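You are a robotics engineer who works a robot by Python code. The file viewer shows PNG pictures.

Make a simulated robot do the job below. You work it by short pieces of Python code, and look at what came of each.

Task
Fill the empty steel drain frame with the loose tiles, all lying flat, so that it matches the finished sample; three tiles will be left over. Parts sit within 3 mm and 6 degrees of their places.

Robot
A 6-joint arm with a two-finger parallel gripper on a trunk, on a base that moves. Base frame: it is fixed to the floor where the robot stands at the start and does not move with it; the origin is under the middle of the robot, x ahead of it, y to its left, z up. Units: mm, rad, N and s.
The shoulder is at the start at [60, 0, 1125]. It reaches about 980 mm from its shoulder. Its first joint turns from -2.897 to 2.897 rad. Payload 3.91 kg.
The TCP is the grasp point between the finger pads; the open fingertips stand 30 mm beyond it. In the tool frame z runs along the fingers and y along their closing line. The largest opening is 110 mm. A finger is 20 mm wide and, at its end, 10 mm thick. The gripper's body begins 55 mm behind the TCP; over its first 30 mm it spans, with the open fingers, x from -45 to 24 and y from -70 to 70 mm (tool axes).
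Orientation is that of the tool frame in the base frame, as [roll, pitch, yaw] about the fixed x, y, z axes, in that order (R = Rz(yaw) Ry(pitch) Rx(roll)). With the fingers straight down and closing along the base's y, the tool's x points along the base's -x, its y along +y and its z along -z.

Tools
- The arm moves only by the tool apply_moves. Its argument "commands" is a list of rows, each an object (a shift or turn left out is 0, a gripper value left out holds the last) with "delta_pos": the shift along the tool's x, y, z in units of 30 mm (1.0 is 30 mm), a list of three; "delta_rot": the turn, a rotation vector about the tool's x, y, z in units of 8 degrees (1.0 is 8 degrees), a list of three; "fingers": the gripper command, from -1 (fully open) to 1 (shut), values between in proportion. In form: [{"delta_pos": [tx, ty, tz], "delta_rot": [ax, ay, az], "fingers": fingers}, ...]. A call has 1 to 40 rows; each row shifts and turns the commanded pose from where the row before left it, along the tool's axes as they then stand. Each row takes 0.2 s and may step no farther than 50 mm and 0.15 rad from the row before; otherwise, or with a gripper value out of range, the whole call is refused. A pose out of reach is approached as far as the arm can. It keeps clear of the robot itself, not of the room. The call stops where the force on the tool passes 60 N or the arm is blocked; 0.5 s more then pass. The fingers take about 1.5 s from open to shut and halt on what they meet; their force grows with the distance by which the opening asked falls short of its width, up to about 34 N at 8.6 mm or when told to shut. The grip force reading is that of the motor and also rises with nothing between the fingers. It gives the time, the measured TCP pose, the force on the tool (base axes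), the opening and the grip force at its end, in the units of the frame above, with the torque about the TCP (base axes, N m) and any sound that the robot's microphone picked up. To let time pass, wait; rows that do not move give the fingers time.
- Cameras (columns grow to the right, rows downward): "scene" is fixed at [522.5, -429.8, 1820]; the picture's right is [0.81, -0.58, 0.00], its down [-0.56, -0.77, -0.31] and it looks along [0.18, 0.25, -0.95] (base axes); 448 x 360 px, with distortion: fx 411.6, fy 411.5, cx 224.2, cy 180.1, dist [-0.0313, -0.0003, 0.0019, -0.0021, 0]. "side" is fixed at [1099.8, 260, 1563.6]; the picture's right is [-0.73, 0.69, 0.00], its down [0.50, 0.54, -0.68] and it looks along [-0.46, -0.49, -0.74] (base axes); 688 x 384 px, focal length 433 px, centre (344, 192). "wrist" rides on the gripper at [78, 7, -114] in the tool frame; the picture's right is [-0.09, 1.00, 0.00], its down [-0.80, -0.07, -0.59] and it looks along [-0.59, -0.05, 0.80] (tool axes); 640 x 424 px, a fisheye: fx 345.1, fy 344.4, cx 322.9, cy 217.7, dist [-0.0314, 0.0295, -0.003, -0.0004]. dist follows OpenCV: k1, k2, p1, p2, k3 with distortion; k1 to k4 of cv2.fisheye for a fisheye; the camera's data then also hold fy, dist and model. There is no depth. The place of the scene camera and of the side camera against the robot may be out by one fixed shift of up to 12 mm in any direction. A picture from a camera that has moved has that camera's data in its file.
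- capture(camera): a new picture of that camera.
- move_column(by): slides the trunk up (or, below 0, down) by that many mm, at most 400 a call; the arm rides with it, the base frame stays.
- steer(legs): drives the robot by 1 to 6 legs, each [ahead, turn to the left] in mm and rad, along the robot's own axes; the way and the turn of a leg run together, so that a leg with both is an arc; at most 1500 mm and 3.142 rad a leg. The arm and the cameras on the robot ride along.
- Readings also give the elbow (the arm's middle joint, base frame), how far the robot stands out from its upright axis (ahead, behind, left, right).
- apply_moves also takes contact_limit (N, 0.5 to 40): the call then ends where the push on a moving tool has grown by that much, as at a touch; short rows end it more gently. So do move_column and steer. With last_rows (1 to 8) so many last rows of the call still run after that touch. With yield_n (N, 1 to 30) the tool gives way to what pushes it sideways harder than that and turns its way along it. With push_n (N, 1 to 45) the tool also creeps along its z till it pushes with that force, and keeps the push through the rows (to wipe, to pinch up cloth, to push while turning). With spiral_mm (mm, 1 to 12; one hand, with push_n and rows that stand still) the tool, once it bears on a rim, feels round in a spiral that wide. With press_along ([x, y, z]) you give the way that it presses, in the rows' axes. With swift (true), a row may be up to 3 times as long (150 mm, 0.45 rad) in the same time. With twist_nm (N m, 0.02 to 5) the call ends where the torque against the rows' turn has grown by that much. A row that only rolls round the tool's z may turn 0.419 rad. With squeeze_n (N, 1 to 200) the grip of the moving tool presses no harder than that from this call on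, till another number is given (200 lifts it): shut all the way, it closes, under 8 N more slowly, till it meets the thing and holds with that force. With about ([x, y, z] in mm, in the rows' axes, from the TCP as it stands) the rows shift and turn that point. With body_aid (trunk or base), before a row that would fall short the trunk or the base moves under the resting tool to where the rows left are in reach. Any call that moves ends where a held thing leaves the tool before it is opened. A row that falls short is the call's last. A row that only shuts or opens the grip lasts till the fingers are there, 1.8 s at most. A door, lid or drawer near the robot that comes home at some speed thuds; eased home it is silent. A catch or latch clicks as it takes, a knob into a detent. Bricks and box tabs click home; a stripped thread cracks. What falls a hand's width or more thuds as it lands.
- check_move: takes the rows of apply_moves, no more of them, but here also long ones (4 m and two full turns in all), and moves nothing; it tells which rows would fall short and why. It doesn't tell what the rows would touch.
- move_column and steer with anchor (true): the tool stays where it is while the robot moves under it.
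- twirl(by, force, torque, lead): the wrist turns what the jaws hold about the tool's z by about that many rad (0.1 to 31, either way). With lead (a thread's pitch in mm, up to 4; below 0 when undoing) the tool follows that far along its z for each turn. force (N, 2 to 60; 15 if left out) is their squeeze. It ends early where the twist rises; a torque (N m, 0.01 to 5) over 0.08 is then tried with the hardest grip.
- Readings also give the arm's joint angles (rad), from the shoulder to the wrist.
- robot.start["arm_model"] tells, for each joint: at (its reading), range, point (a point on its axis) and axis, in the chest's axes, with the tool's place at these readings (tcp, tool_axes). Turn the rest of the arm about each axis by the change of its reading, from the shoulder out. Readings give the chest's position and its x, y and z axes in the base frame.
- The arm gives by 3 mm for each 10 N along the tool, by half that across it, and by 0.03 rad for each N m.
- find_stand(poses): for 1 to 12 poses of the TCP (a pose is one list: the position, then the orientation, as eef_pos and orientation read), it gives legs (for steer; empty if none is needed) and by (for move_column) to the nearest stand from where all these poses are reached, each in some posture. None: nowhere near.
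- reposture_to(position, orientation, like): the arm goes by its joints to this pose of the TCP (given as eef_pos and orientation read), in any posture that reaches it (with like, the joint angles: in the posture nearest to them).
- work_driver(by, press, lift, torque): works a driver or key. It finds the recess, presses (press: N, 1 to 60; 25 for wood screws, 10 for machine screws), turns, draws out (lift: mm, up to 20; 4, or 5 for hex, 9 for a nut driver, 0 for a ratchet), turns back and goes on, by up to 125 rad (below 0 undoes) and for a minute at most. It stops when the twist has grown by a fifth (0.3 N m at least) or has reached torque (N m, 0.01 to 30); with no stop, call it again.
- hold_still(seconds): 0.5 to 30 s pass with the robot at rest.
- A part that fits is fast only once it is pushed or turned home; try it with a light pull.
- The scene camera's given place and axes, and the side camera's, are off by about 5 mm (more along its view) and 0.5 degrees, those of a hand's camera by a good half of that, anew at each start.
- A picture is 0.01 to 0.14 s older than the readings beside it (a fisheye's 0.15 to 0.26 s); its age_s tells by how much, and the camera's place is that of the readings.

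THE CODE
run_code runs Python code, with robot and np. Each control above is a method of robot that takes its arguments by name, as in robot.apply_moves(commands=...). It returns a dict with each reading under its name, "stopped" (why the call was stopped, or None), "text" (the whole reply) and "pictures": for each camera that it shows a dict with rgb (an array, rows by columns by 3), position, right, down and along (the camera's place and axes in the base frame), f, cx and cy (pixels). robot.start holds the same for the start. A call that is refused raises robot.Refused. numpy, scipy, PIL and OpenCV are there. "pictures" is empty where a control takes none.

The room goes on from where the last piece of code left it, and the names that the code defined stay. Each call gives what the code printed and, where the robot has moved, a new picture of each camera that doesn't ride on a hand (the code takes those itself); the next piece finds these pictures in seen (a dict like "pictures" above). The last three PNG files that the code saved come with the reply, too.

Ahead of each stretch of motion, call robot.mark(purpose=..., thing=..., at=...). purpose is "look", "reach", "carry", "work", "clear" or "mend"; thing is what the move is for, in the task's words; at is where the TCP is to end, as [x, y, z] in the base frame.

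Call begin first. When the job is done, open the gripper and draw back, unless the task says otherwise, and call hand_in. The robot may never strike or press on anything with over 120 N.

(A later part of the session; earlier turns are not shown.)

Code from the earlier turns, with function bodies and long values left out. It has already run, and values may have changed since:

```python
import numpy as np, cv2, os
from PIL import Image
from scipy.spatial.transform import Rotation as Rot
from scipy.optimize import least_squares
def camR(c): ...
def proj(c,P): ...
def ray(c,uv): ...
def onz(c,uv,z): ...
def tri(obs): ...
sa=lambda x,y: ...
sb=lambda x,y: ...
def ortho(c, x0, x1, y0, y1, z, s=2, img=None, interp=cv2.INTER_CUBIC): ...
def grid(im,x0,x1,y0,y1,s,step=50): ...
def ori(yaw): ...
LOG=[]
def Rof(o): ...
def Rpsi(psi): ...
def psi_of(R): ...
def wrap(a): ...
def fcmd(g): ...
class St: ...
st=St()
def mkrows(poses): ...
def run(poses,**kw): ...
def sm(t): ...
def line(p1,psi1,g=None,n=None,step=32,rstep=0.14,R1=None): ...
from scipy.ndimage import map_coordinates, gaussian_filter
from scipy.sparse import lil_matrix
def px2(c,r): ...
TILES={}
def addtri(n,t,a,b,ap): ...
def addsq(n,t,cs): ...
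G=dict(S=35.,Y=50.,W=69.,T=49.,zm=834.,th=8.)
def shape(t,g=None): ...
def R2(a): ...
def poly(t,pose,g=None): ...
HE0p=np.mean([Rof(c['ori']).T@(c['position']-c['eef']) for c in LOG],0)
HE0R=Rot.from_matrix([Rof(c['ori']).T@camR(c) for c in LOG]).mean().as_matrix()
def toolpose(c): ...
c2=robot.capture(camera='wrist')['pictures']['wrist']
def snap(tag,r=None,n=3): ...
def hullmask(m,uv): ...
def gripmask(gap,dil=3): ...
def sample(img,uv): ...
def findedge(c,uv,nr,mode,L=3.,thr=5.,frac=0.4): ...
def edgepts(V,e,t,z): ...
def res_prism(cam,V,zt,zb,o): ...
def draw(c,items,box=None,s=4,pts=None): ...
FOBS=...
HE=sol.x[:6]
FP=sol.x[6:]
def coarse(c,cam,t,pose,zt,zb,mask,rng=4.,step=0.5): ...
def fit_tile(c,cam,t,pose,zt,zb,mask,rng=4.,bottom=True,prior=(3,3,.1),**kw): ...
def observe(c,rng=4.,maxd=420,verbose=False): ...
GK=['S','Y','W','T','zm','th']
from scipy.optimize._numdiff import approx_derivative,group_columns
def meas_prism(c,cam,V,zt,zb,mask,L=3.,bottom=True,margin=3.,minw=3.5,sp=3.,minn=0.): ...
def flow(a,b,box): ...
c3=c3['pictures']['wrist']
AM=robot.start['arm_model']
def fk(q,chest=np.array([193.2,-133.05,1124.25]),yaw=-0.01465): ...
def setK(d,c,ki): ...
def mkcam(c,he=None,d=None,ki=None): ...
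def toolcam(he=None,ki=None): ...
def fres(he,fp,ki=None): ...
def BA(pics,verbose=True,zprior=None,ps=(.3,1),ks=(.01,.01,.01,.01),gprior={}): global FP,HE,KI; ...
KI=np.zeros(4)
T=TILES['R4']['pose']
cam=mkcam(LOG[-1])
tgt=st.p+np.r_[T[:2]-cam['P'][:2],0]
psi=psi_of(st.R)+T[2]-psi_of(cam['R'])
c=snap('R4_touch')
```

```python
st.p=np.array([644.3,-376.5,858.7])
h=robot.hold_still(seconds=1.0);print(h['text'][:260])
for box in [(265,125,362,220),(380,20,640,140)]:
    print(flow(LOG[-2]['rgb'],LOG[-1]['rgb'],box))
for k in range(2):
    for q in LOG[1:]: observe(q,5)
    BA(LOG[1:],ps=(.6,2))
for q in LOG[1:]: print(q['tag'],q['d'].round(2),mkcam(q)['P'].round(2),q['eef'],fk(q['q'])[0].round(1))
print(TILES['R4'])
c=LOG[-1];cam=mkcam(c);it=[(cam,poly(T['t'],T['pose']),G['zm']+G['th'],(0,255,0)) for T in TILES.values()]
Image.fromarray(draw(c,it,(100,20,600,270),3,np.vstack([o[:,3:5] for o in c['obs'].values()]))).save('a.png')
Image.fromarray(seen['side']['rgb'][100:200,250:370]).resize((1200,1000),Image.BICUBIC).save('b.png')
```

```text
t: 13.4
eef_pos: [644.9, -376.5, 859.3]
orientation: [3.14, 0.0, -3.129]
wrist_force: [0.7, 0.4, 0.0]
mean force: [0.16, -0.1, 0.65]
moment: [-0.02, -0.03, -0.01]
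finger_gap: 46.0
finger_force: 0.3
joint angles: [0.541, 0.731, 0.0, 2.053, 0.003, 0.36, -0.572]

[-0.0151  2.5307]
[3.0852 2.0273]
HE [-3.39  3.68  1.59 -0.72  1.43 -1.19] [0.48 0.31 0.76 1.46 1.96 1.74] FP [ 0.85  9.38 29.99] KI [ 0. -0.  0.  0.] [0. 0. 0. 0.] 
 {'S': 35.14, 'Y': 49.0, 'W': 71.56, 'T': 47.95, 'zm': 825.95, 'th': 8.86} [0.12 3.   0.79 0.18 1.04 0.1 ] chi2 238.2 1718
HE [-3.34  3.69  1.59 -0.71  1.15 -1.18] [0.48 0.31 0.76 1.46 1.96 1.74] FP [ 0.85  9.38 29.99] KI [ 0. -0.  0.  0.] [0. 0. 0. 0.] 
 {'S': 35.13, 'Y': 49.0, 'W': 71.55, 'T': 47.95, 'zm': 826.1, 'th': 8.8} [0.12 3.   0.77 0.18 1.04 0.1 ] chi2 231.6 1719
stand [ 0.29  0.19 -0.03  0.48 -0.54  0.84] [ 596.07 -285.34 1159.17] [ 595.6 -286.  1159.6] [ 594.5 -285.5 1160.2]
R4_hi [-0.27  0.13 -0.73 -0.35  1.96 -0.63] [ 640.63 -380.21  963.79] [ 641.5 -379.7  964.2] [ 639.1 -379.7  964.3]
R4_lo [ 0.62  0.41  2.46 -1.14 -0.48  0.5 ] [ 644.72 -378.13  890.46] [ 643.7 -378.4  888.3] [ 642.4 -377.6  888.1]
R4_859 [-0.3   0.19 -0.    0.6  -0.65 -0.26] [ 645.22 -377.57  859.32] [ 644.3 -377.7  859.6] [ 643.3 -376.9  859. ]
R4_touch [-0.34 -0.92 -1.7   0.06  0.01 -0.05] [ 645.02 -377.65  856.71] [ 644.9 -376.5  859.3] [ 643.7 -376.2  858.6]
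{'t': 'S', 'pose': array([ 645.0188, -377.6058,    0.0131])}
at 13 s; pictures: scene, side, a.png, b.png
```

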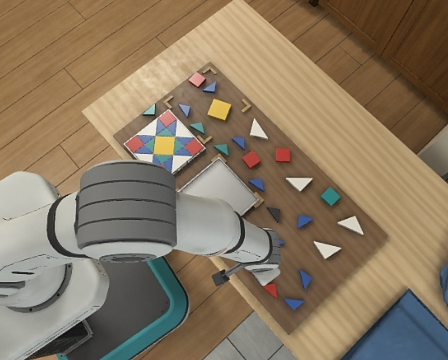

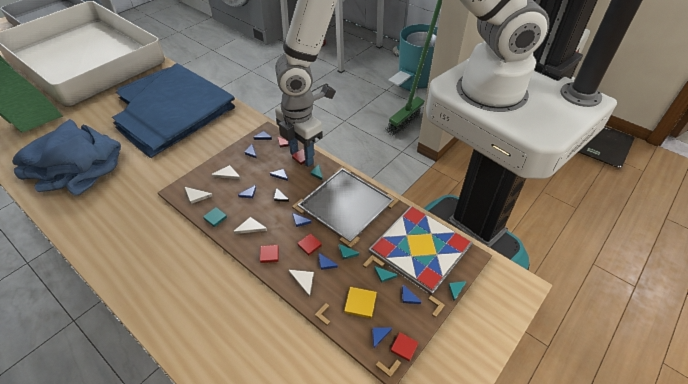

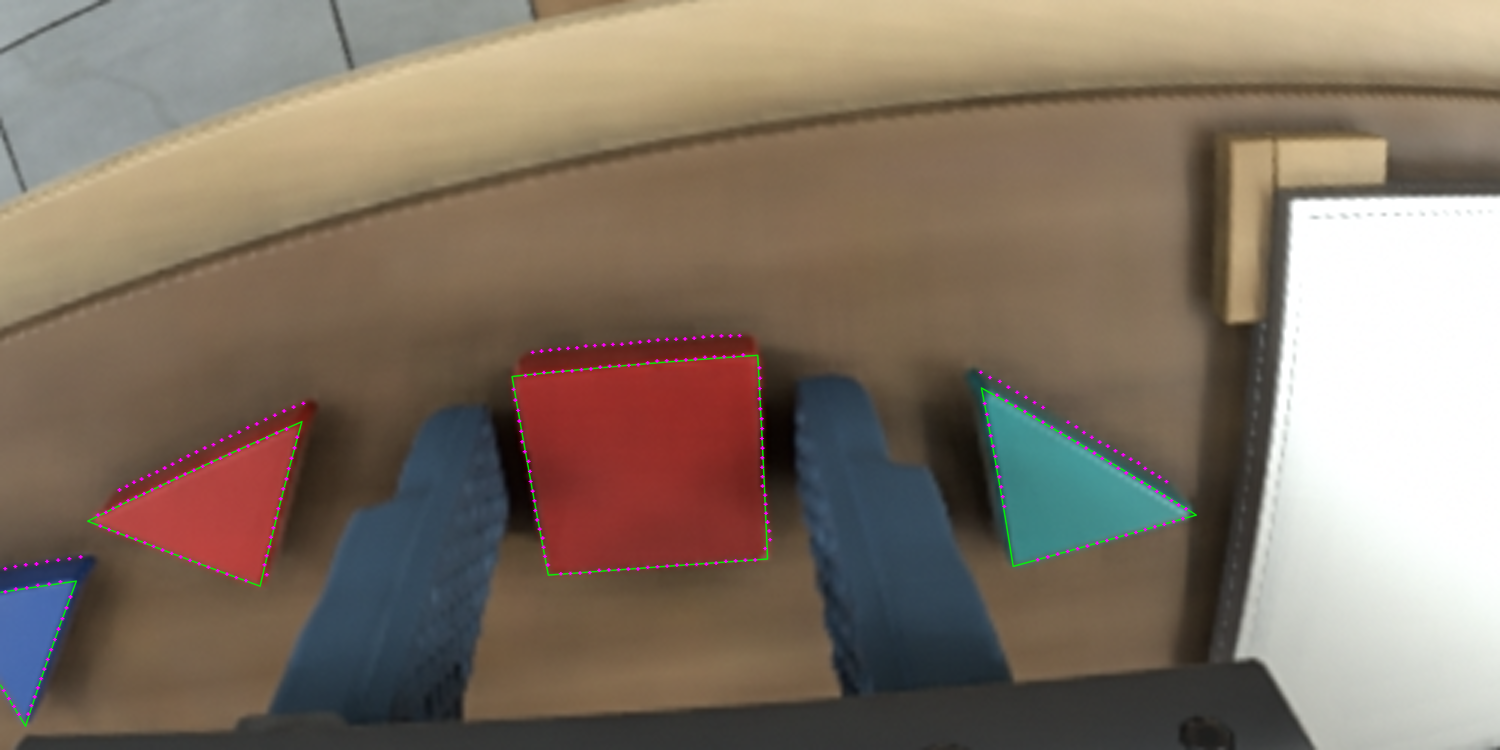

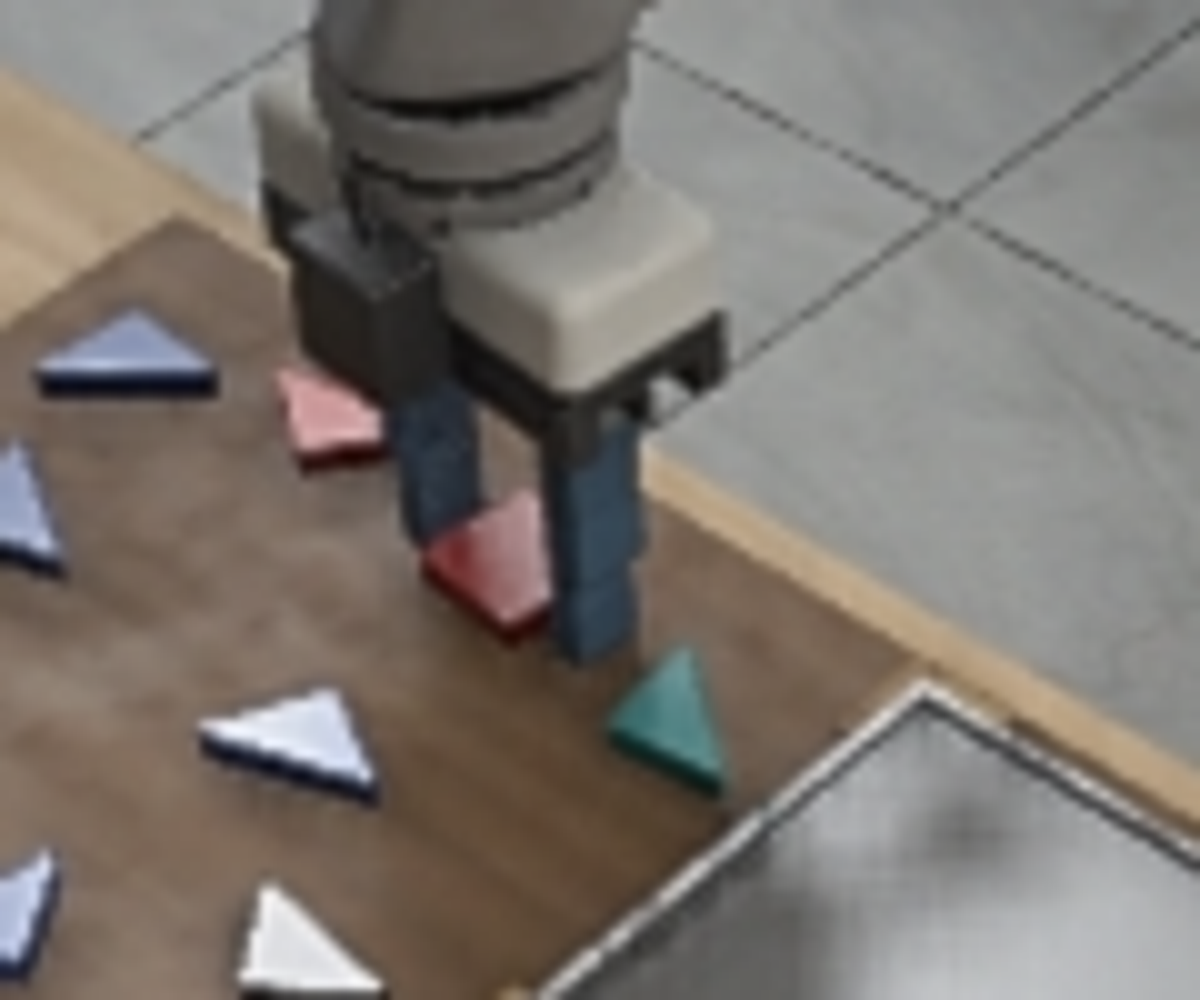

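```python
c=snap('R4_touch2',h)
print(flow(LOG[-2]['rgb'],LOG[-1]['rgb'],(265,125,362,220)))
import inspect
LOG[2]['ps']=np.array([.6,.6,1,2,2,2]);LOG[3]['ps']=np.array([1,1,5,4,4,4]);LOG[4]['ps']=np.array([1,1,5,4,4,4]);LOG[5]['ps']=np.array([1,1,1,3,3,3])
def BA(pics,verbose=True,zprior=None,ps=(.3,1),ks=(.01,.01,.01,.01),gprior={}):
    global HE,FP,KI
    names=sorted({k for c in pics for k in c['obs']})
    x0=np.r_[HE,FP,[G[k] for k in GK],KI,np.concatenate([TILES[k]['pose'] for k in names]),np.concatenate([c.get('d',np.zeros(6)) for c in pics])]
    it=19;ip=it+3*len(names);tp0=x0[it:ip].copy();g0=x0[9:15].copy();gs=np.array([3,3,3,3,20,3.])
    for k,v in gprior.items(): g0[GK.index(k)],gs[GK.index(k)]=v
    def f(x,sp=False):
        ki=x[15:19]
        g=dict(zip(GK,x[9:15]));out=[fres(x[:6],x[6:9],ki)/.4,x[:3]/3,x[3:6]/5,(x[6:9]-[0,10,30])/[1,.7,.2],(x[9:15]-g0)/gs,ki/ks,(x[it:ip]-tp0)/np.tile([20,20,.3],len(names))];cols=[list(range(19))]*6+[None]
        for i,c in enumerate(pics):
            d=x[ip+6*i:ip+6*i+6];cam=mkcam(c,x[:6],d,ki);ci=list(range(ip+6*i,ip+6*i+6))
            out.append(d/c.get('ps',np.repeat(ps,3)));cols.append(ci)
            if c.get('touch'): out.append(np.array([(cam['P'][2]-30-g['zm'])/.15]));cols.append(ci+[13])
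            for k,o in c['obs'].items():
                j=it+3*names.index(k);e=res_prism(cam,poly(TILES[k]['t'],x[j:j+3],g),g['zm']+g['th'],g['zm'],o)
                e=np.sign(e)*np.sqrt(2*.16*(np.sqrt(1+e*e/.16)-1))
                out.append(e/.7);cols.append(list(range(6))+list(range(9,19))+[j,j+1,j+2]+ci)
        if sp:
            M=lil_matrix((sum(map(len,out)),len(x)),dtype=int);a=0
            for o,cc in zip(out,cols):
                if cc is None:
                    for q in range(len(o)): M[a+q,it+q]=1
                else: M[a:a+len(o),cc]=1
                a+=len(o)
            return M
        return np.concatenate(out)
    M=f(x0,True).tocsr();grp=group_columns(M);x=x0
    for i in range(14):
        J=approx_derivative(f,x,method='2-point',abs_step=1e-5,sparsity=(M,grp));H=(J.T@J).toarray();dx=-np.linalg.solve(H,J.T@f(x));x=x+dx*.7
        if np.abs(dx).max()<1e-2: break
    sd=np.sqrt(np.diag(np.linalg.inv(H)))
    HE=x[:6];FP=x[6:9];G.update(zip(GK,x[9:15]));KI=x[15:19]
    for j,k in enumerate(names): TILES[k]['pose']=x[it+3*j:it+3*j+3]
    for i,c in enumerate(pics): c['d']=x[ip+6*i:ip+6*i+6]
    if verbose: print('HE',HE.round(2),sd[:6].round(2),'FP',FP.round(2),'KI',KI.round(1),sd[15:19].round(1),'\n',{k:round(float(v),2) for k,v in G.items()},sd[9:15].round(2),'chi2',(f(x)**2).sum().round(1),len(f(x)))
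c['d']=LOG[-2]['d'].copy();observe(c,3)
BA(LOG[1:])
for q in LOG[1:]: print(q['tag'],q['d'].round(2),mkcam(q)['P'].round(2))
c['touch']=True
for q in LOG[1:]: observe(q,2)
BA(LOG[1:])
for q in LOG[1:]: print(q['tag'],q['d'].round(2),mkcam(q)['P'].round(2))
print(TILES['R4'])
```

```text
[-0.0359  0.1162]
HE [-3.1   3.54  1.72 -1.35 -0.49 -1.79] [0.44 0.25 0.75 1.12 1.41 1.66] FP [ 0.85  9.39 29.99] KI [ 0. -0.  0.  0.] [0. 0. 0. 0.] 
 {'S': 34.91, 'Y': 49.0, 'W': 71.42, 'T': 47.61, 'zm': 828.78, 'th': 8.72} [0.1  3.   0.75 0.15 0.93 0.08] chi2 245.0 2084
stand [ 0.17  0.08  0.    0.23 -0.48  0.49] [ 595.95 -285.45 1159.2 ]
R4_hi [-0.2   0.54  0.11 -0.12  1.64 -0.74] [ 640.7  -379.8   964.63]
R4_lo [ 0.8   0.96  4.15 -1.42  1.17  0.27] [ 644.89 -377.58  892.15]
R4_859 [-0.1   0.74  1.71  0.07 -0.12 -0.58] [ 645.42 -377.02  861.04]
R4_touch [-0.12 -0.37 -0.02 -0.56  0.21 -0.38] [ 645.23 -377.1   858.39]
R4_touch2 [-0.17 -0.34 -0.04 -0.15 -0.03 -0.02] [ 645.19 -377.07  858.37]
HE [-3.27  3.52  2.01 -1.33 -0.34 -1.86] [0.28 0.25 0.41 1.12 1.4  1.66] FP [ 0.77  9.37 30.01] KI [ 0. -0.  0.  0.] [0. 0. 0. 0.] 
 {'S': 34.92, 'Y': 49.0, 'W': 71.37, 'T': 47.62, 'zm': 828.37, 'th': 8.75} [0.09 3.   0.74 0.14 0.32 0.08] chi2 245.1 2079
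stand [ 0.18  0.09  0.02  0.22 -0.53  0.52] [ 595.96 -285.44 1159.22]
R4_hi [-0.19  0.55  0.1  -0.22  1.62 -0.75] [ 640.71 -379.79  964.62]
R4_lo [ 0.79  0.95  4.11 -1.51  0.93  0.28] [ 644.89 -377.59  892.11]
R4_859 [-0.11  0.73  1.72  0.27  0.16 -0.55] [ 645.4  -377.03  861.05]
R4_touch [-0.14 -0.38 -0.03 -0.48  0.34 -0.37] [ 645.22 -377.11  858.38]
R4_touch2 [-0.18 -0.34 -0.05 -0.14  0.02 -0.03] [ 645.18 -377.07  858.36]
{'t': 'S', 'pose': array([ 644.8833, -377.0439,    0.0135])}
at 13 s; pictures: none, as the robot has not moved
```

```python
def sq(h,F): return np.array([[1,1],[-1,1],[-1,-1],[1,-1]])*h@R2(F[2]).T+F[:2]
FR=np.array([667.,-197.5,np.radians(6.3),75.,72.,838.,832.])  # cx,cy,theta,ho,hi,z rim,z floor
def meas_frame(c,cam,F,mask,L=2.5,kinds=(0,1,2),sp=5.):
    obs=[]
    for kind in kinds:
        V=sq(F[3] if kind==0 else F[4],F);z=F[6] if kind==2 else F[5]
        for e in range(4):
            a,b=V[e],V[(e+1)%4];d=(b-a)/np.linalg.norm(b-a);n=np.array([d[1],-d[0]])*(1 if kind==0 else -1)
            t=np.linspace(.04,.96,40);E=np.full(len(t),e);P=edgepts(V,E,t,np.full(len(t),z));uv=proj(cam,P)
            tg=proj(cam,P+np.r_[d,0]*.1)-uv;tg/=np.linalg.norm(tg,axis=1)[:,None];nr=np.stack([-tg[:,1],tg[:,0]],1)
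            nr*=np.sign(((proj(cam,P+np.r_[n,0]*.1)-uv)*nr).sum(1))[:,None]
            ok=(uv[:,0]>6)&(uv[:,0]<633)&(uv[:,1]>6)&(uv[:,1]<417)
            iu=np.clip(np.round(uv).astype(int),0,[639,423]);ok&=mask[iu[:,1],iu[:,0]]==0
            if kind:
                Pt=P.copy();Pt[:,2]=F[5];Pb=P.copy();Pb[:,2]=F[6];ok&=((proj(cam,Pb)-proj(cam,Pt))*nr).sum(1)>3
            if not ok.any(): continue
            s=findedge(c,uv[ok],nr[ok],'max' if kind==0 else 'first' if kind==1 else 'last',L,thr=10,frac=.5)
            m=np.c_[E[ok],t[ok],np.full(ok.sum(),kind),uv[ok]+nr[ok]*s[:,None],nr[ok]];obs.append(m[np.isfinite(s)])
    return np.vstack(obs) if obs else np.zeros((0,7))
def res_frame(cam,F,o):
    k=o[:,2];E=o[:,0].astype(int);z=np.where(k==2,F[6],F[5])
    P=np.where((k==0)[:,None],edgepts(sq(F[3],F),E,o[:,1],z),edgepts(sq(F[4],F),E,o[:,1],z))
    return ((proj(cam,P)-o[:,3:5])*o[:,5:7]).sum(1)
# hand-picked rim corners for the start
f1=lambda x,y:np.array([(x+.5)/6-.5+310,(y+.5)/6-.5+20]);f2=lambda x,y:np.array([(x+.5)/6-.5+430,(y+.5)/6-.5+20])
C1,C2=mkcam(LOG[1]),mkcam(LOG[2])
for a,b in (((100,266),(143,184)),((793,157),(1064,170)),((234,866),(168,1178))): print(tri([(C1,f1(*a)),(C2,f2(*b))]))
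pts=[(C1,f1(100,266),2),(C1,f1(793,157),1),(C1,f1(234,866),3),(C2,f2(143,184),2),(C2,f2(1064,170),1),(C2,f2(168,1178),3),(C2,f2(936,1036),0)]
s=least_squares(lambda x:np.concatenate([proj(cm,np.r_[sq(x[3],x)[i],x[4]])[0]-uv for cm,uv,i in pts]),[667,-197,.11,75,838]);print(s.x,s.fun)
FR[:4]=s.x[:4];FR[5]=s.x[4];FR[4]=FR[3]-3;FR[6]=FR[5]-6
pics=[LOG[1],LOG[2],LOG[-1]]
for L in (3,2,2):
    O=[(mkcam(q),meas_frame(q,mkcam(q),FR,gripmask(q['gap']),L)) for q in pics]
    s=least_squares(lambda x:np.concatenate([res_frame(cm,x,o) for cm,o in O]),FR,loss='soft_l1',f_scale=.3,x_scale=[1,1,.01,1,1,1,1]);FR=s.x;print(FR,np.std(s.fun))
for q,(cm,o),f,box in zip(pics,O,'abc',[(310,20,590,180),(430,20,640,230),(460,30,640,250)]):
    Image.fromarray(draw(q,[(cm,sq(FR[3],FR),FR[5],(0,255,0)),(cm,sq(FR[4],FR),FR[5],(0,255,0))],box,5,o[:,3:5])).save(f+'.png')
```

```text
(array([ 603.538 , -278.451 ,  835.3043]), [array([-0.1, -0.3]), array([0.1, 0.5])])
(array([ 586.1238, -128.6508,  835.8622]), [array([0. , 0.3]), array([-0. , -0.4])])
(array([ 751.9322, -261.2218,  835.1301]), [array([-0.2,  0.5]), array([ 0.3, -0.8])])
[ 669.2037 -195.1438    0.1137   75.1699  835.9447] [-0.015  -0.5759 -0.1821  0.1899 -0.2103  1.0645  0.5087  0.0174 -0.1915 -0.6044  0.4638  0.1806 -0.8342 -0.0517]
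[ 667.4452 -197.5445    0.1145   73.5122   76.5949  836.9658  827.786 ] 0.9352792517310395
[ 667.2141 -197.8939    0.114    73.3405   76.6684  837.3398  828.0406] 0.5511162796323233
[ 667.1182 -197.9989    0.1141   73.2814   76.6469  837.4621  828.0792] 0.5370171667441174
at 13 s; pictures: a.png, b.png, c.png
```

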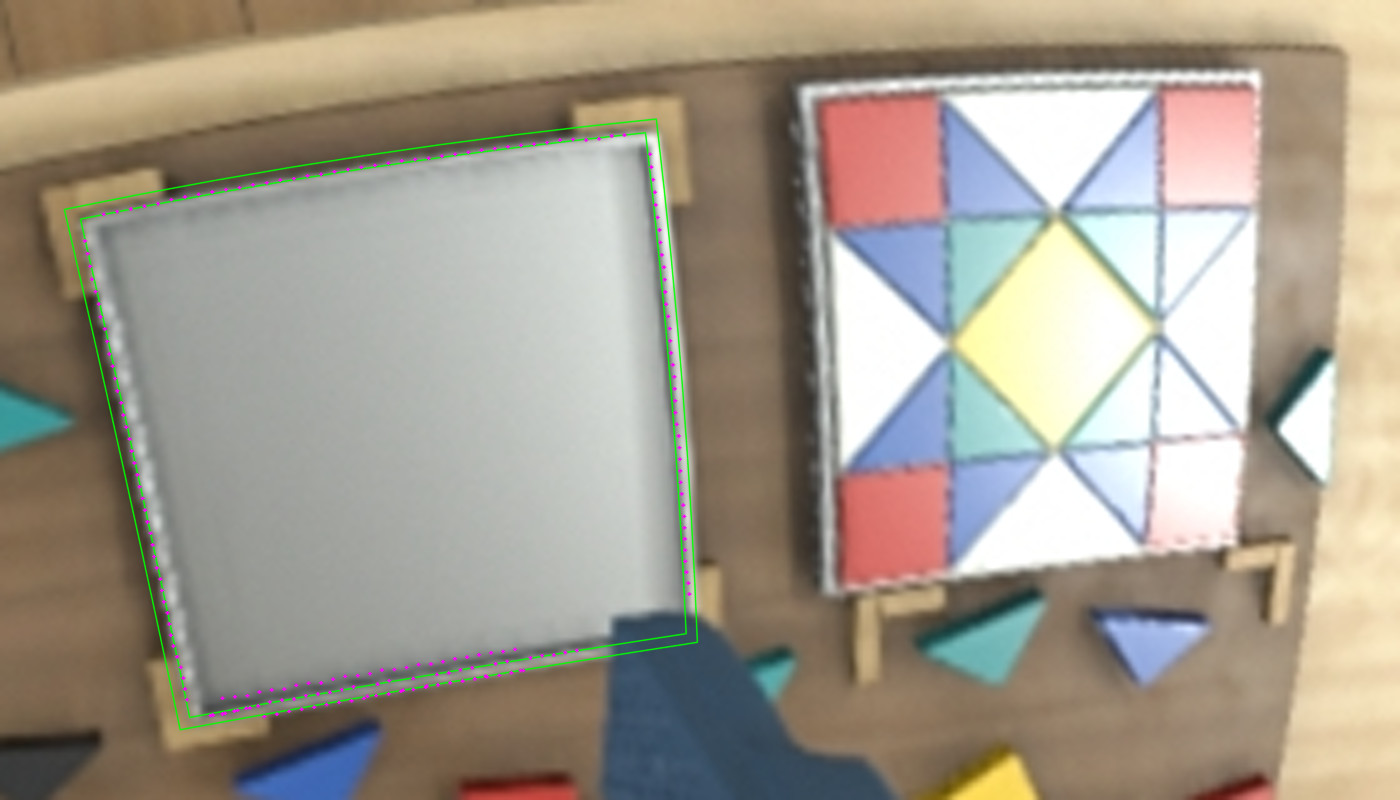

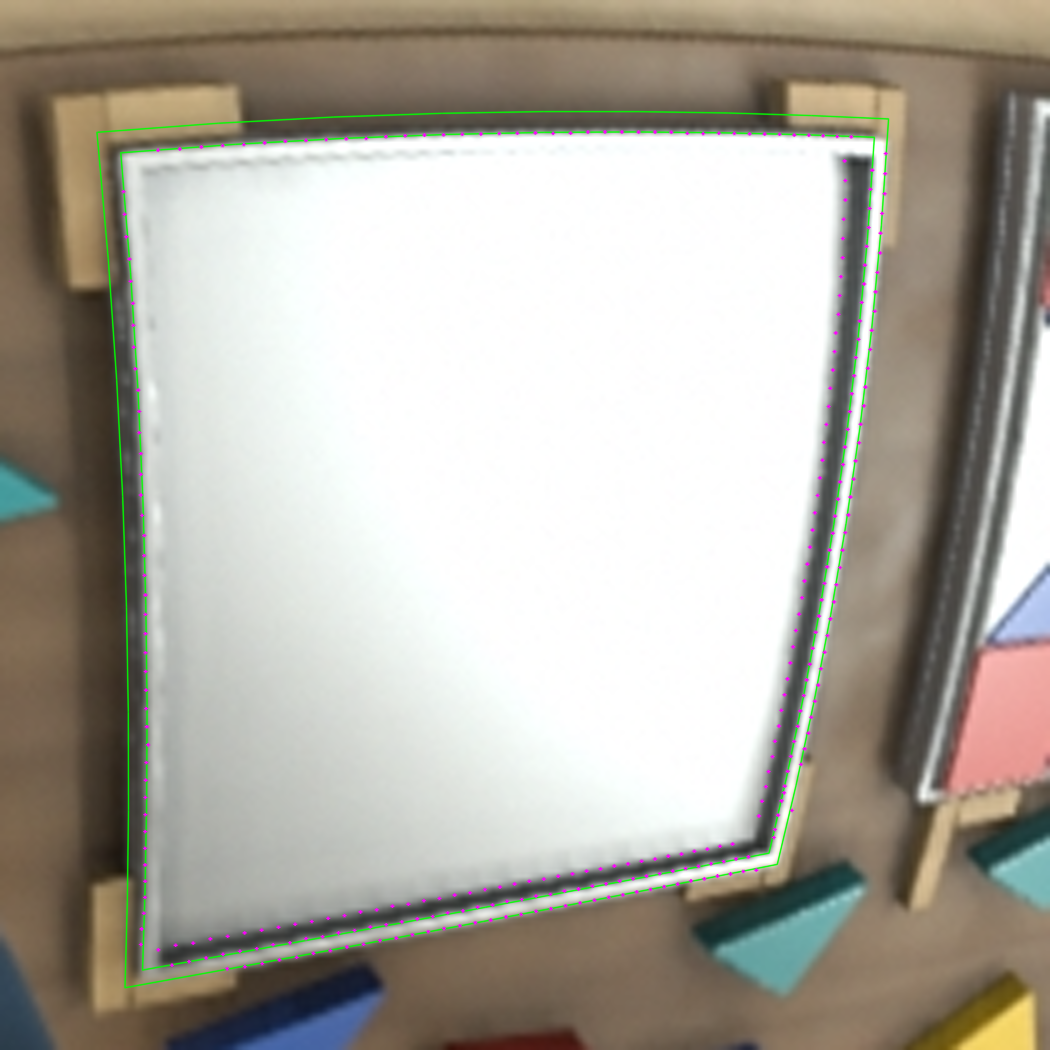

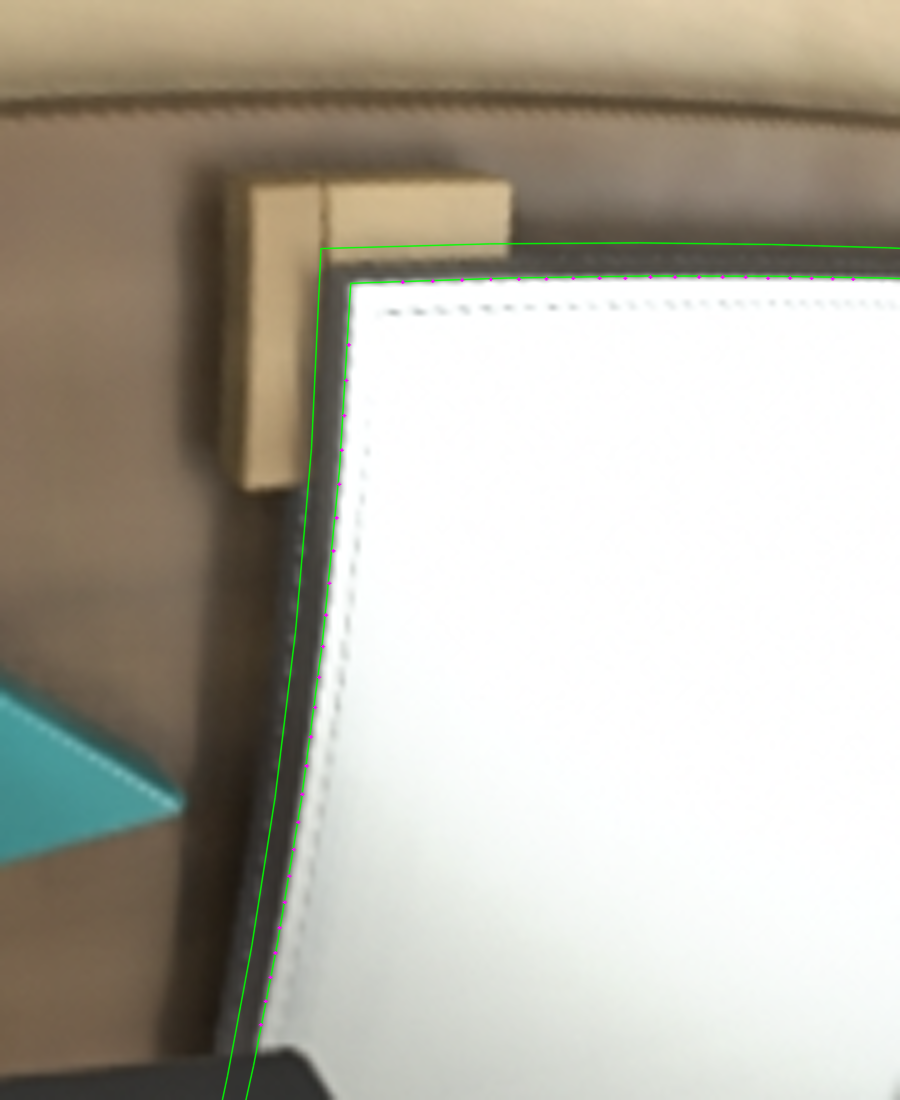

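```python
def findpol(c,uv,nr,pol,L,thr=10):
    if 'sm' not in c: c['sm']=gaussian_filter(c['rgb'].astype(np.float32),(0.6,0.6,0))
    s=np.arange(-L-0.75,L+0.751,0.25);tg=np.stack([-nr[:,1],nr[:,0]],1)
    pr=sum(sample(c['sm'],uv[:,None]+s[None,:,None]*nr[:,None]+k*tg[:,None]) for k in (-2,-1,0,1,2)).mean(2)/5
    g=pol*(pr[:,4:]-pr[:,:-4]);s=s[2:-2];out=np.full(len(uv),np.nan)
    for i,gi in enumerate(g):
        j=np.argmax(gi)
        if gi[j]<thr or j==0 or j==len(s)-1: continue
        a=max(j-3,0);b=min(j+4,len(s));w=np.clip(gi[a:b]-0.75*gi[j],0,None);out[i]=(w*s[a:b]).sum()/w.sum()
    return out
def meas_frame(c,cam,F,mask,L=2.5,kinds=(0,1,2),N=50):
    obs=[]
    for kind in kinds:
        V=sq(F[3] if kind==0 else F[4],F);z=F[6] if kind==2 else F[5]
        for e in range(4):
            a,b=V[e],V[(e+1)%4];d=(b-a)/np.linalg.norm(b-a);n=np.array([d[1],-d[0]])*(1 if kind==0 else -1)
            t=np.linspace(.04,.96,N);E=np.full(len(t),e);P=edgepts(V,E,t,np.full(len(t),z));uv=proj(cam,P)
            tg=proj(cam,P+np.r_[d,0]*.1)-uv;tg/=np.linalg.norm(tg,axis=1)[:,None];nr=np.stack([-tg[:,1],tg[:,0]],1)
            nr*=np.sign(((proj(cam,P+np.r_[n,0]*.1)-uv)*nr).sum(1))[:,None]
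            ok=(uv[:,0]>6)&(uv[:,0]<633)&(uv[:,1]>6)&(uv[:,1]<417)
            iu=np.clip(np.round(uv).astype(int),0,[639,423]);ok&=mask[iu[:,1],iu[:,0]]==0
            if kind:
                Pt=P.copy();Pt[:,2]=F[5];Pb=P.copy();Pb[:,2]=F[6];ok&=((proj(cam,Pb)-proj(cam,Pt))*nr).sum(1)>2.5
            if not ok.any(): continue
            s=findpol(c,uv[ok],nr[ok],1 if kind==2 else -1,L)
            m=np.c_[E[ok],t[ok],np.full(ok.sum(),kind),uv[ok]+nr[ok]*s[:,None],nr[ok]];obs.append(m[np.isfinite(s)])
    return np.vstack(obs) if obs else np.zeros((0,7))
FR=np.array([669.2,-195.3,.1137,75.2,72.2,836.5,830.5])
for L in (3,2,2):
    O=[(mkcam(q),meas_frame(q,mkcam(q),FR,gripmask(q['gap']),L)) for q in pics]
    s=least_squares(lambda x:np.concatenate([res_frame(cm,x,o) for cm,o in O]),FR,loss='soft_l1',f_scale=.3,x_scale=[1,1,.01,1,1,1,1]);FR=s.x;print(FR,np.std(s.fun))
q=pics[1];cm,o=O[1]
Image.fromarray(draw(q,[(cm,sq(FR[3],FR),FR[5],(0,255,0)),(cm,sq(FR[4],FR),FR[5],(0,255,0))],(430,20,640,230),5,o[:,3:5])).save('a.png')
# sample: top-down at the tile tops
im=ortho(mkcam(LOG[1]),545,730,-105,90,840,5)
Image.fromarray(grid(im,545,730,-105,90,5,20)).save('b.png')
```

```text
[ 668.8647 -195.8183    0.1142   75.1665   71.3921  837.1893  831.7666] 0.245798899366393
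[ 668.8627 -195.8204    0.1141   75.1669   71.3892  837.188   831.7761] 0.24432025757888778
[ 668.8629 -195.8203    0.1141   75.1668   71.3896  837.188   831.7758] 0.24455272523717334
at 13 s; pictures: a.png, b.png
```

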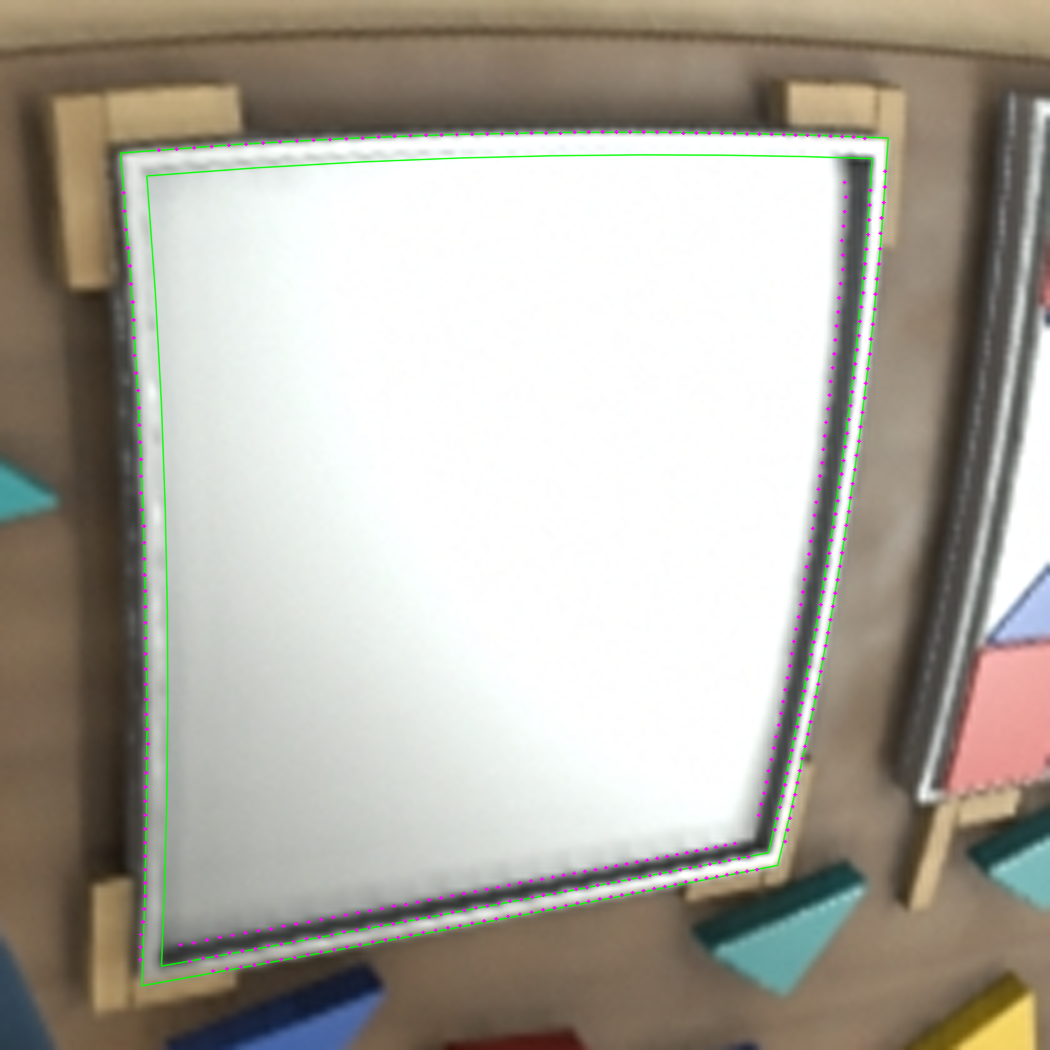

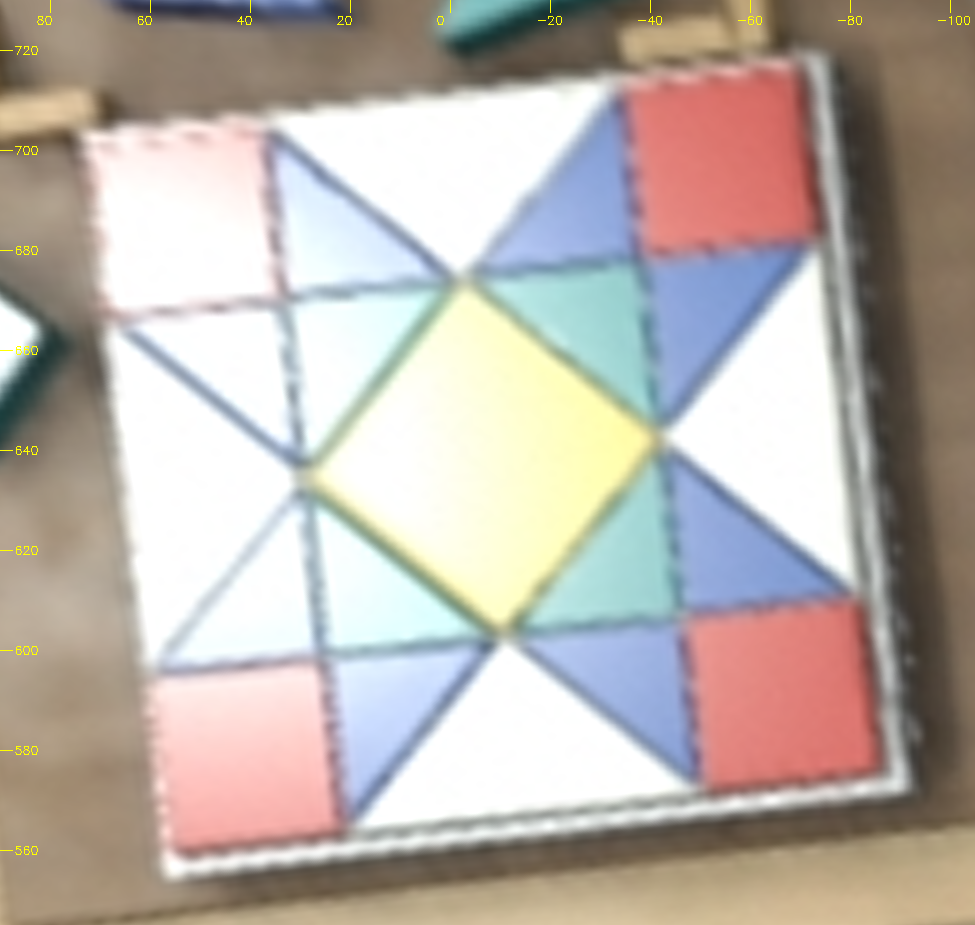

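```python
c=LOG[-1];cam=mkcam(c)
st.p=np.array([645.2,-377.2,858.25])
Rs=[ (Rot.from_matrix(mkcam(q)['R']@q['cmd'][1].T)).as_rotvec() for q in LOG[3:]];print(np.array(Rs)*1000)
st.R=Rot.from_rotvec([.0025,.001,-.0048]).as_matrix()@st.R
ZG=G['zm']+G['th']-3.75+30;print(ZG)
T=TILES['R4']['pose']
robot.mark(purpose='reach',thing='red square tile',at=[T[0],T[1],ZG])
P=line([T[0],T[1]-.1,ZG],T[2],g=42,n=2)
r=run(P+[(P[-1][0],P[-1][1],0)],squeeze_n=12)
c=snap('R4_grip')
observe(c,3,verbose=True)
Image.fromarray(draw(c,[],(230,100,410,230),8)).save('b.png')
```

```text
[[ 2.6742  2.5957 -5.7412]
 [ 3.2974  2.4197 -4.8052]
 [ 1.5714  1.8385 -4.95  ]
 [ 1.9583  1.5375 -4.5979]]
863.368709625047
t 15.1 cmd [ 644.9 -377.1  863.4] psi 0.8 err [-0.9  0.2  0.8] [-3. -5. -3.] F [0.8, 0.0, 0.1] gap 34.7 9.9 stop None
R3 [-0.24 -0.67 -0.  ] 19 0.15
R4 [0.31 0.09 0.  ] 70 0.36
W1 [-0.36 -2.82 -0.01] 9 0.8
B3 [-0.44 -0.41  0.  ] 25 0.35
B8 [-0.06 -0.42 -0.  ] 45 0.2
T3 [-1.59 -0.56  0.05] 7 0.64
T4 [-0.04 -0.56  0.  ] 78 0.24
XR [-0.02 -0.39  0.  ] 75 0.13
at 15 s; pictures: scene, side, b.png
```

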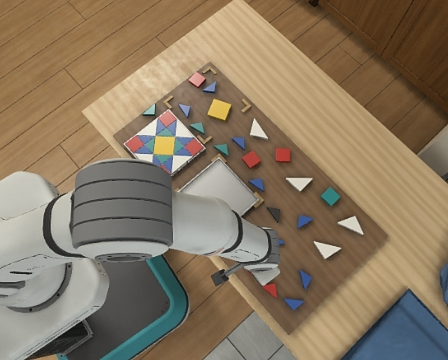

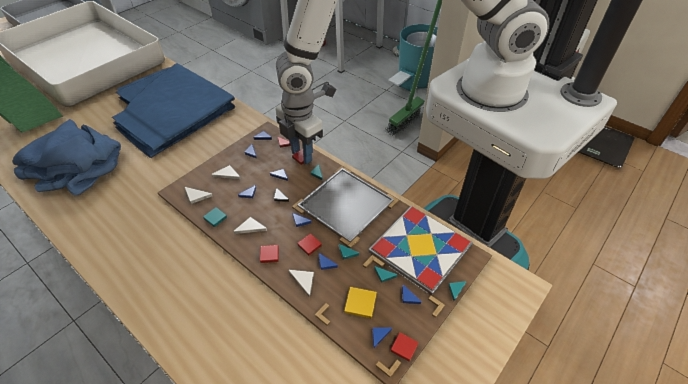

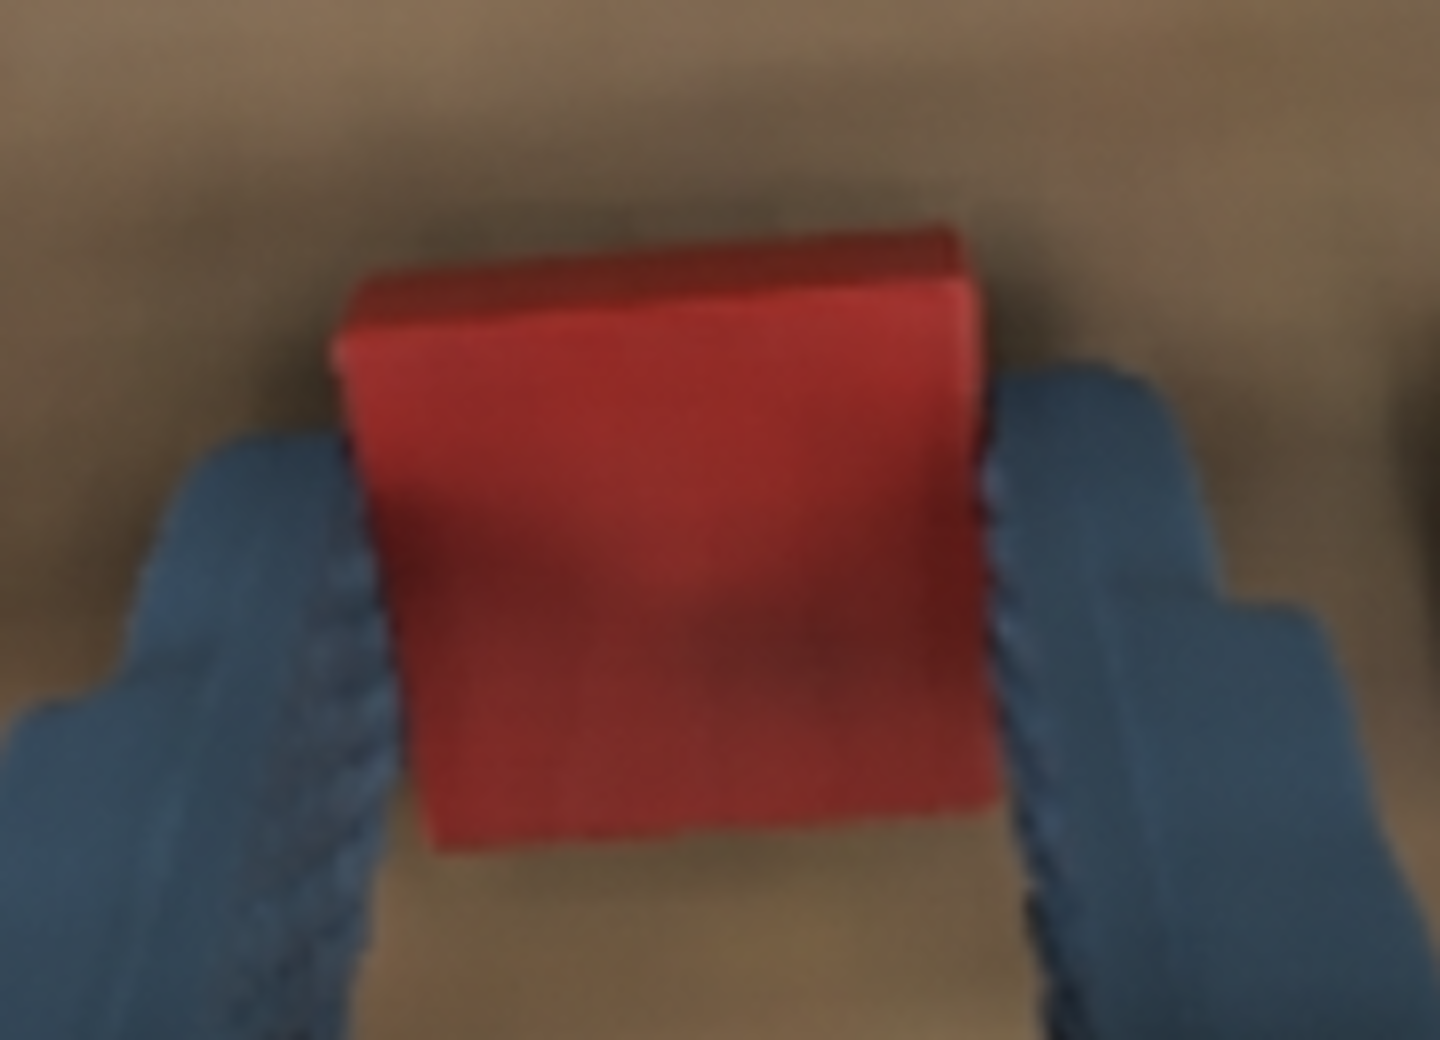

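```python
def f2w(p): return np.r_[R2(FR[2])@np.asarray(p[:2],float)+FR[:2],p[2]+FR[2]]
def w2f(p): return np.r_[R2(-FR[2])@(np.asarray(p[:2],float)-FR[:2]),wrap(p[2]-FR[2])]
def arc(p1,psi1,zc,g=None,up=7.,down=6.,still=2,gat=2,v=36.):
    """lift, swing over at height zc, come down onto p1: one flowing path"""
    p0=st.p.copy();p1=np.array(p1,float);psi0=psi_of(st.R);dpsi=psi1-psi0
    if abs(dpsi)>2*np.pi-1e-6: dpsi=wrap(dpsi)
    tilt0=Rot.from_matrix(st.R@Rpsi(psi0).T).as_rotvec()
    D=np.linalg.norm(p1[:2]-p0[:2]);n=int(max(4,np.ceil(1.3*D/v),np.ceil(1.3*abs(dpsi)/.145)))
    w=np.ones(n);w[0]=w[-1]=.35
    if n>4: w[1]=w[-2]=.8
    s=np.cumsum(w)/w.sum()
    while (np.diff(np.r_[0,s]).max()*abs(dpsi)>.147) or np.diff(np.r_[0,s]).max()*D>46:
        n+=1;w=np.ones(n);w[0]=w[-1]=.35;w[1]=w[-2]=.8;s=np.cumsum(w)/w.sum()
    out=[(p0+[0,0,up],st.R,None)];z0=p0[2]+up;z1=p1[2]+down
    for i in range(n):
        a=min(1,np.sin(np.pi/2*min(1,(i+1)/2.5)));b=np.sin(np.pi/2*min(1,(n-1-i)/2.5))
        z=min(z0+(zc-z0)*a,z1+(zc-z1)*b) if zc>max(z0,z1) else z0+(z1-z0)*s[i]
        out.append((np.r_[p0[:2]+(p1[:2]-p0[:2])*s[i],z],Rot.from_rotvec(tilt0*(1-s[i])).as_matrix()@Rpsi(psi0+dpsi*s[i]),g if i+1>=gat else None))
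    out.append((p1,Rpsi(psi1),g))
    return out+[(p1,Rpsi(psi1),None)]*still
def locate(c,skip=(),ps=(.4,1.3),frame=True,verbose=True):
    mask=c.get('mask');mask=gripmask(c['gap']) if mask is None else mask
    c.setdefault('d',np.zeros(6));zt=G['zm']+G['th']
    for it in range(2):
        cam=mkcam(c);O=[]
        for k in c['loose']:
            T=TILES[k]
            if k in skip or np.linalg.norm(T['pose'][:2]-cam['P'][:2])>170 or not T.get('good'): continue
            o=meas_prism(c,cam,poly(T['t'],T['pose']),zt,G['zm'],mask,3 if it==0 else 2)
            if len(o)>10: O.append((poly(T['t'],T['pose']),o))
        of=meas_frame(c,cam,FR,mask,3 if it==0 else 2,N=70) if frame else np.zeros((0,7))
        def f(d):
            cm=mkcam(c,d=d)
            return np.concatenate([res_prism(cm,V,zt,G['zm'],o)*.5 for V,o in O]+[res_frame(cm,FR,of) if len(of) else np.zeros(0),.5*d/np.repeat(ps,3)])
        s=least_squares(f,c['d'],loss='soft_l1',f_scale=.4);c['d']=s.x
    c['of']=of;cam=mkcam(c)
    if verbose: print('loc',c['tag'],'d',c['d'].round(2),'n',len(s.fun),'rms %.2f'%s.fun.std(),'P-cmd',(cam['P']-c['cmd'][0]).round(2),(Rot.from_matrix(cam['R']@c['cmd'][1].T).as_rotvec()*1000).round(1))
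    return cam
for k in ('R4','T4','XR','B8'): TILES[k]['good']=True
cam=locate(c,skip=('R4',))
HOLD=dict(k='R4',depth=G['zm']+G['th']-(cam['P'][2]-30));print(HOLD)
TILES['R4']['at']='hand'
w=f2w([-54+2.5,-54+2.5,0])
robot.mark(purpose='carry',thing='red square tile',at=[*f2w([-54,-54,0])[:2],868])
r=run(arc([w[0],w[1],877],w[2],898))
c=snap('R4_hover')
Image.fromarray(draw(c,[],(160,40,640,270),3)).save('a.png')
```

```text
loc R4_grip d [-0.09  0.46  0.14  0.25 -1.01  0.38] n 415 rms 0.21 P-cmd [-0.1   0.52  0.16] [-1.8 -4.9 -0.8]
{'k': 'R4', 'depth': np.float64(3.593503898375843)}
t 17.2 cmd [ 623.6 -252.8  877. ] psi 6.5 err [-1.2 -0.8  1.7] [-5. -1.  3.] F [-0.7, -0.4, -0.3] gap 34.7 9.3 stop None
at 17 s; pictures: scene, side, a.png
```

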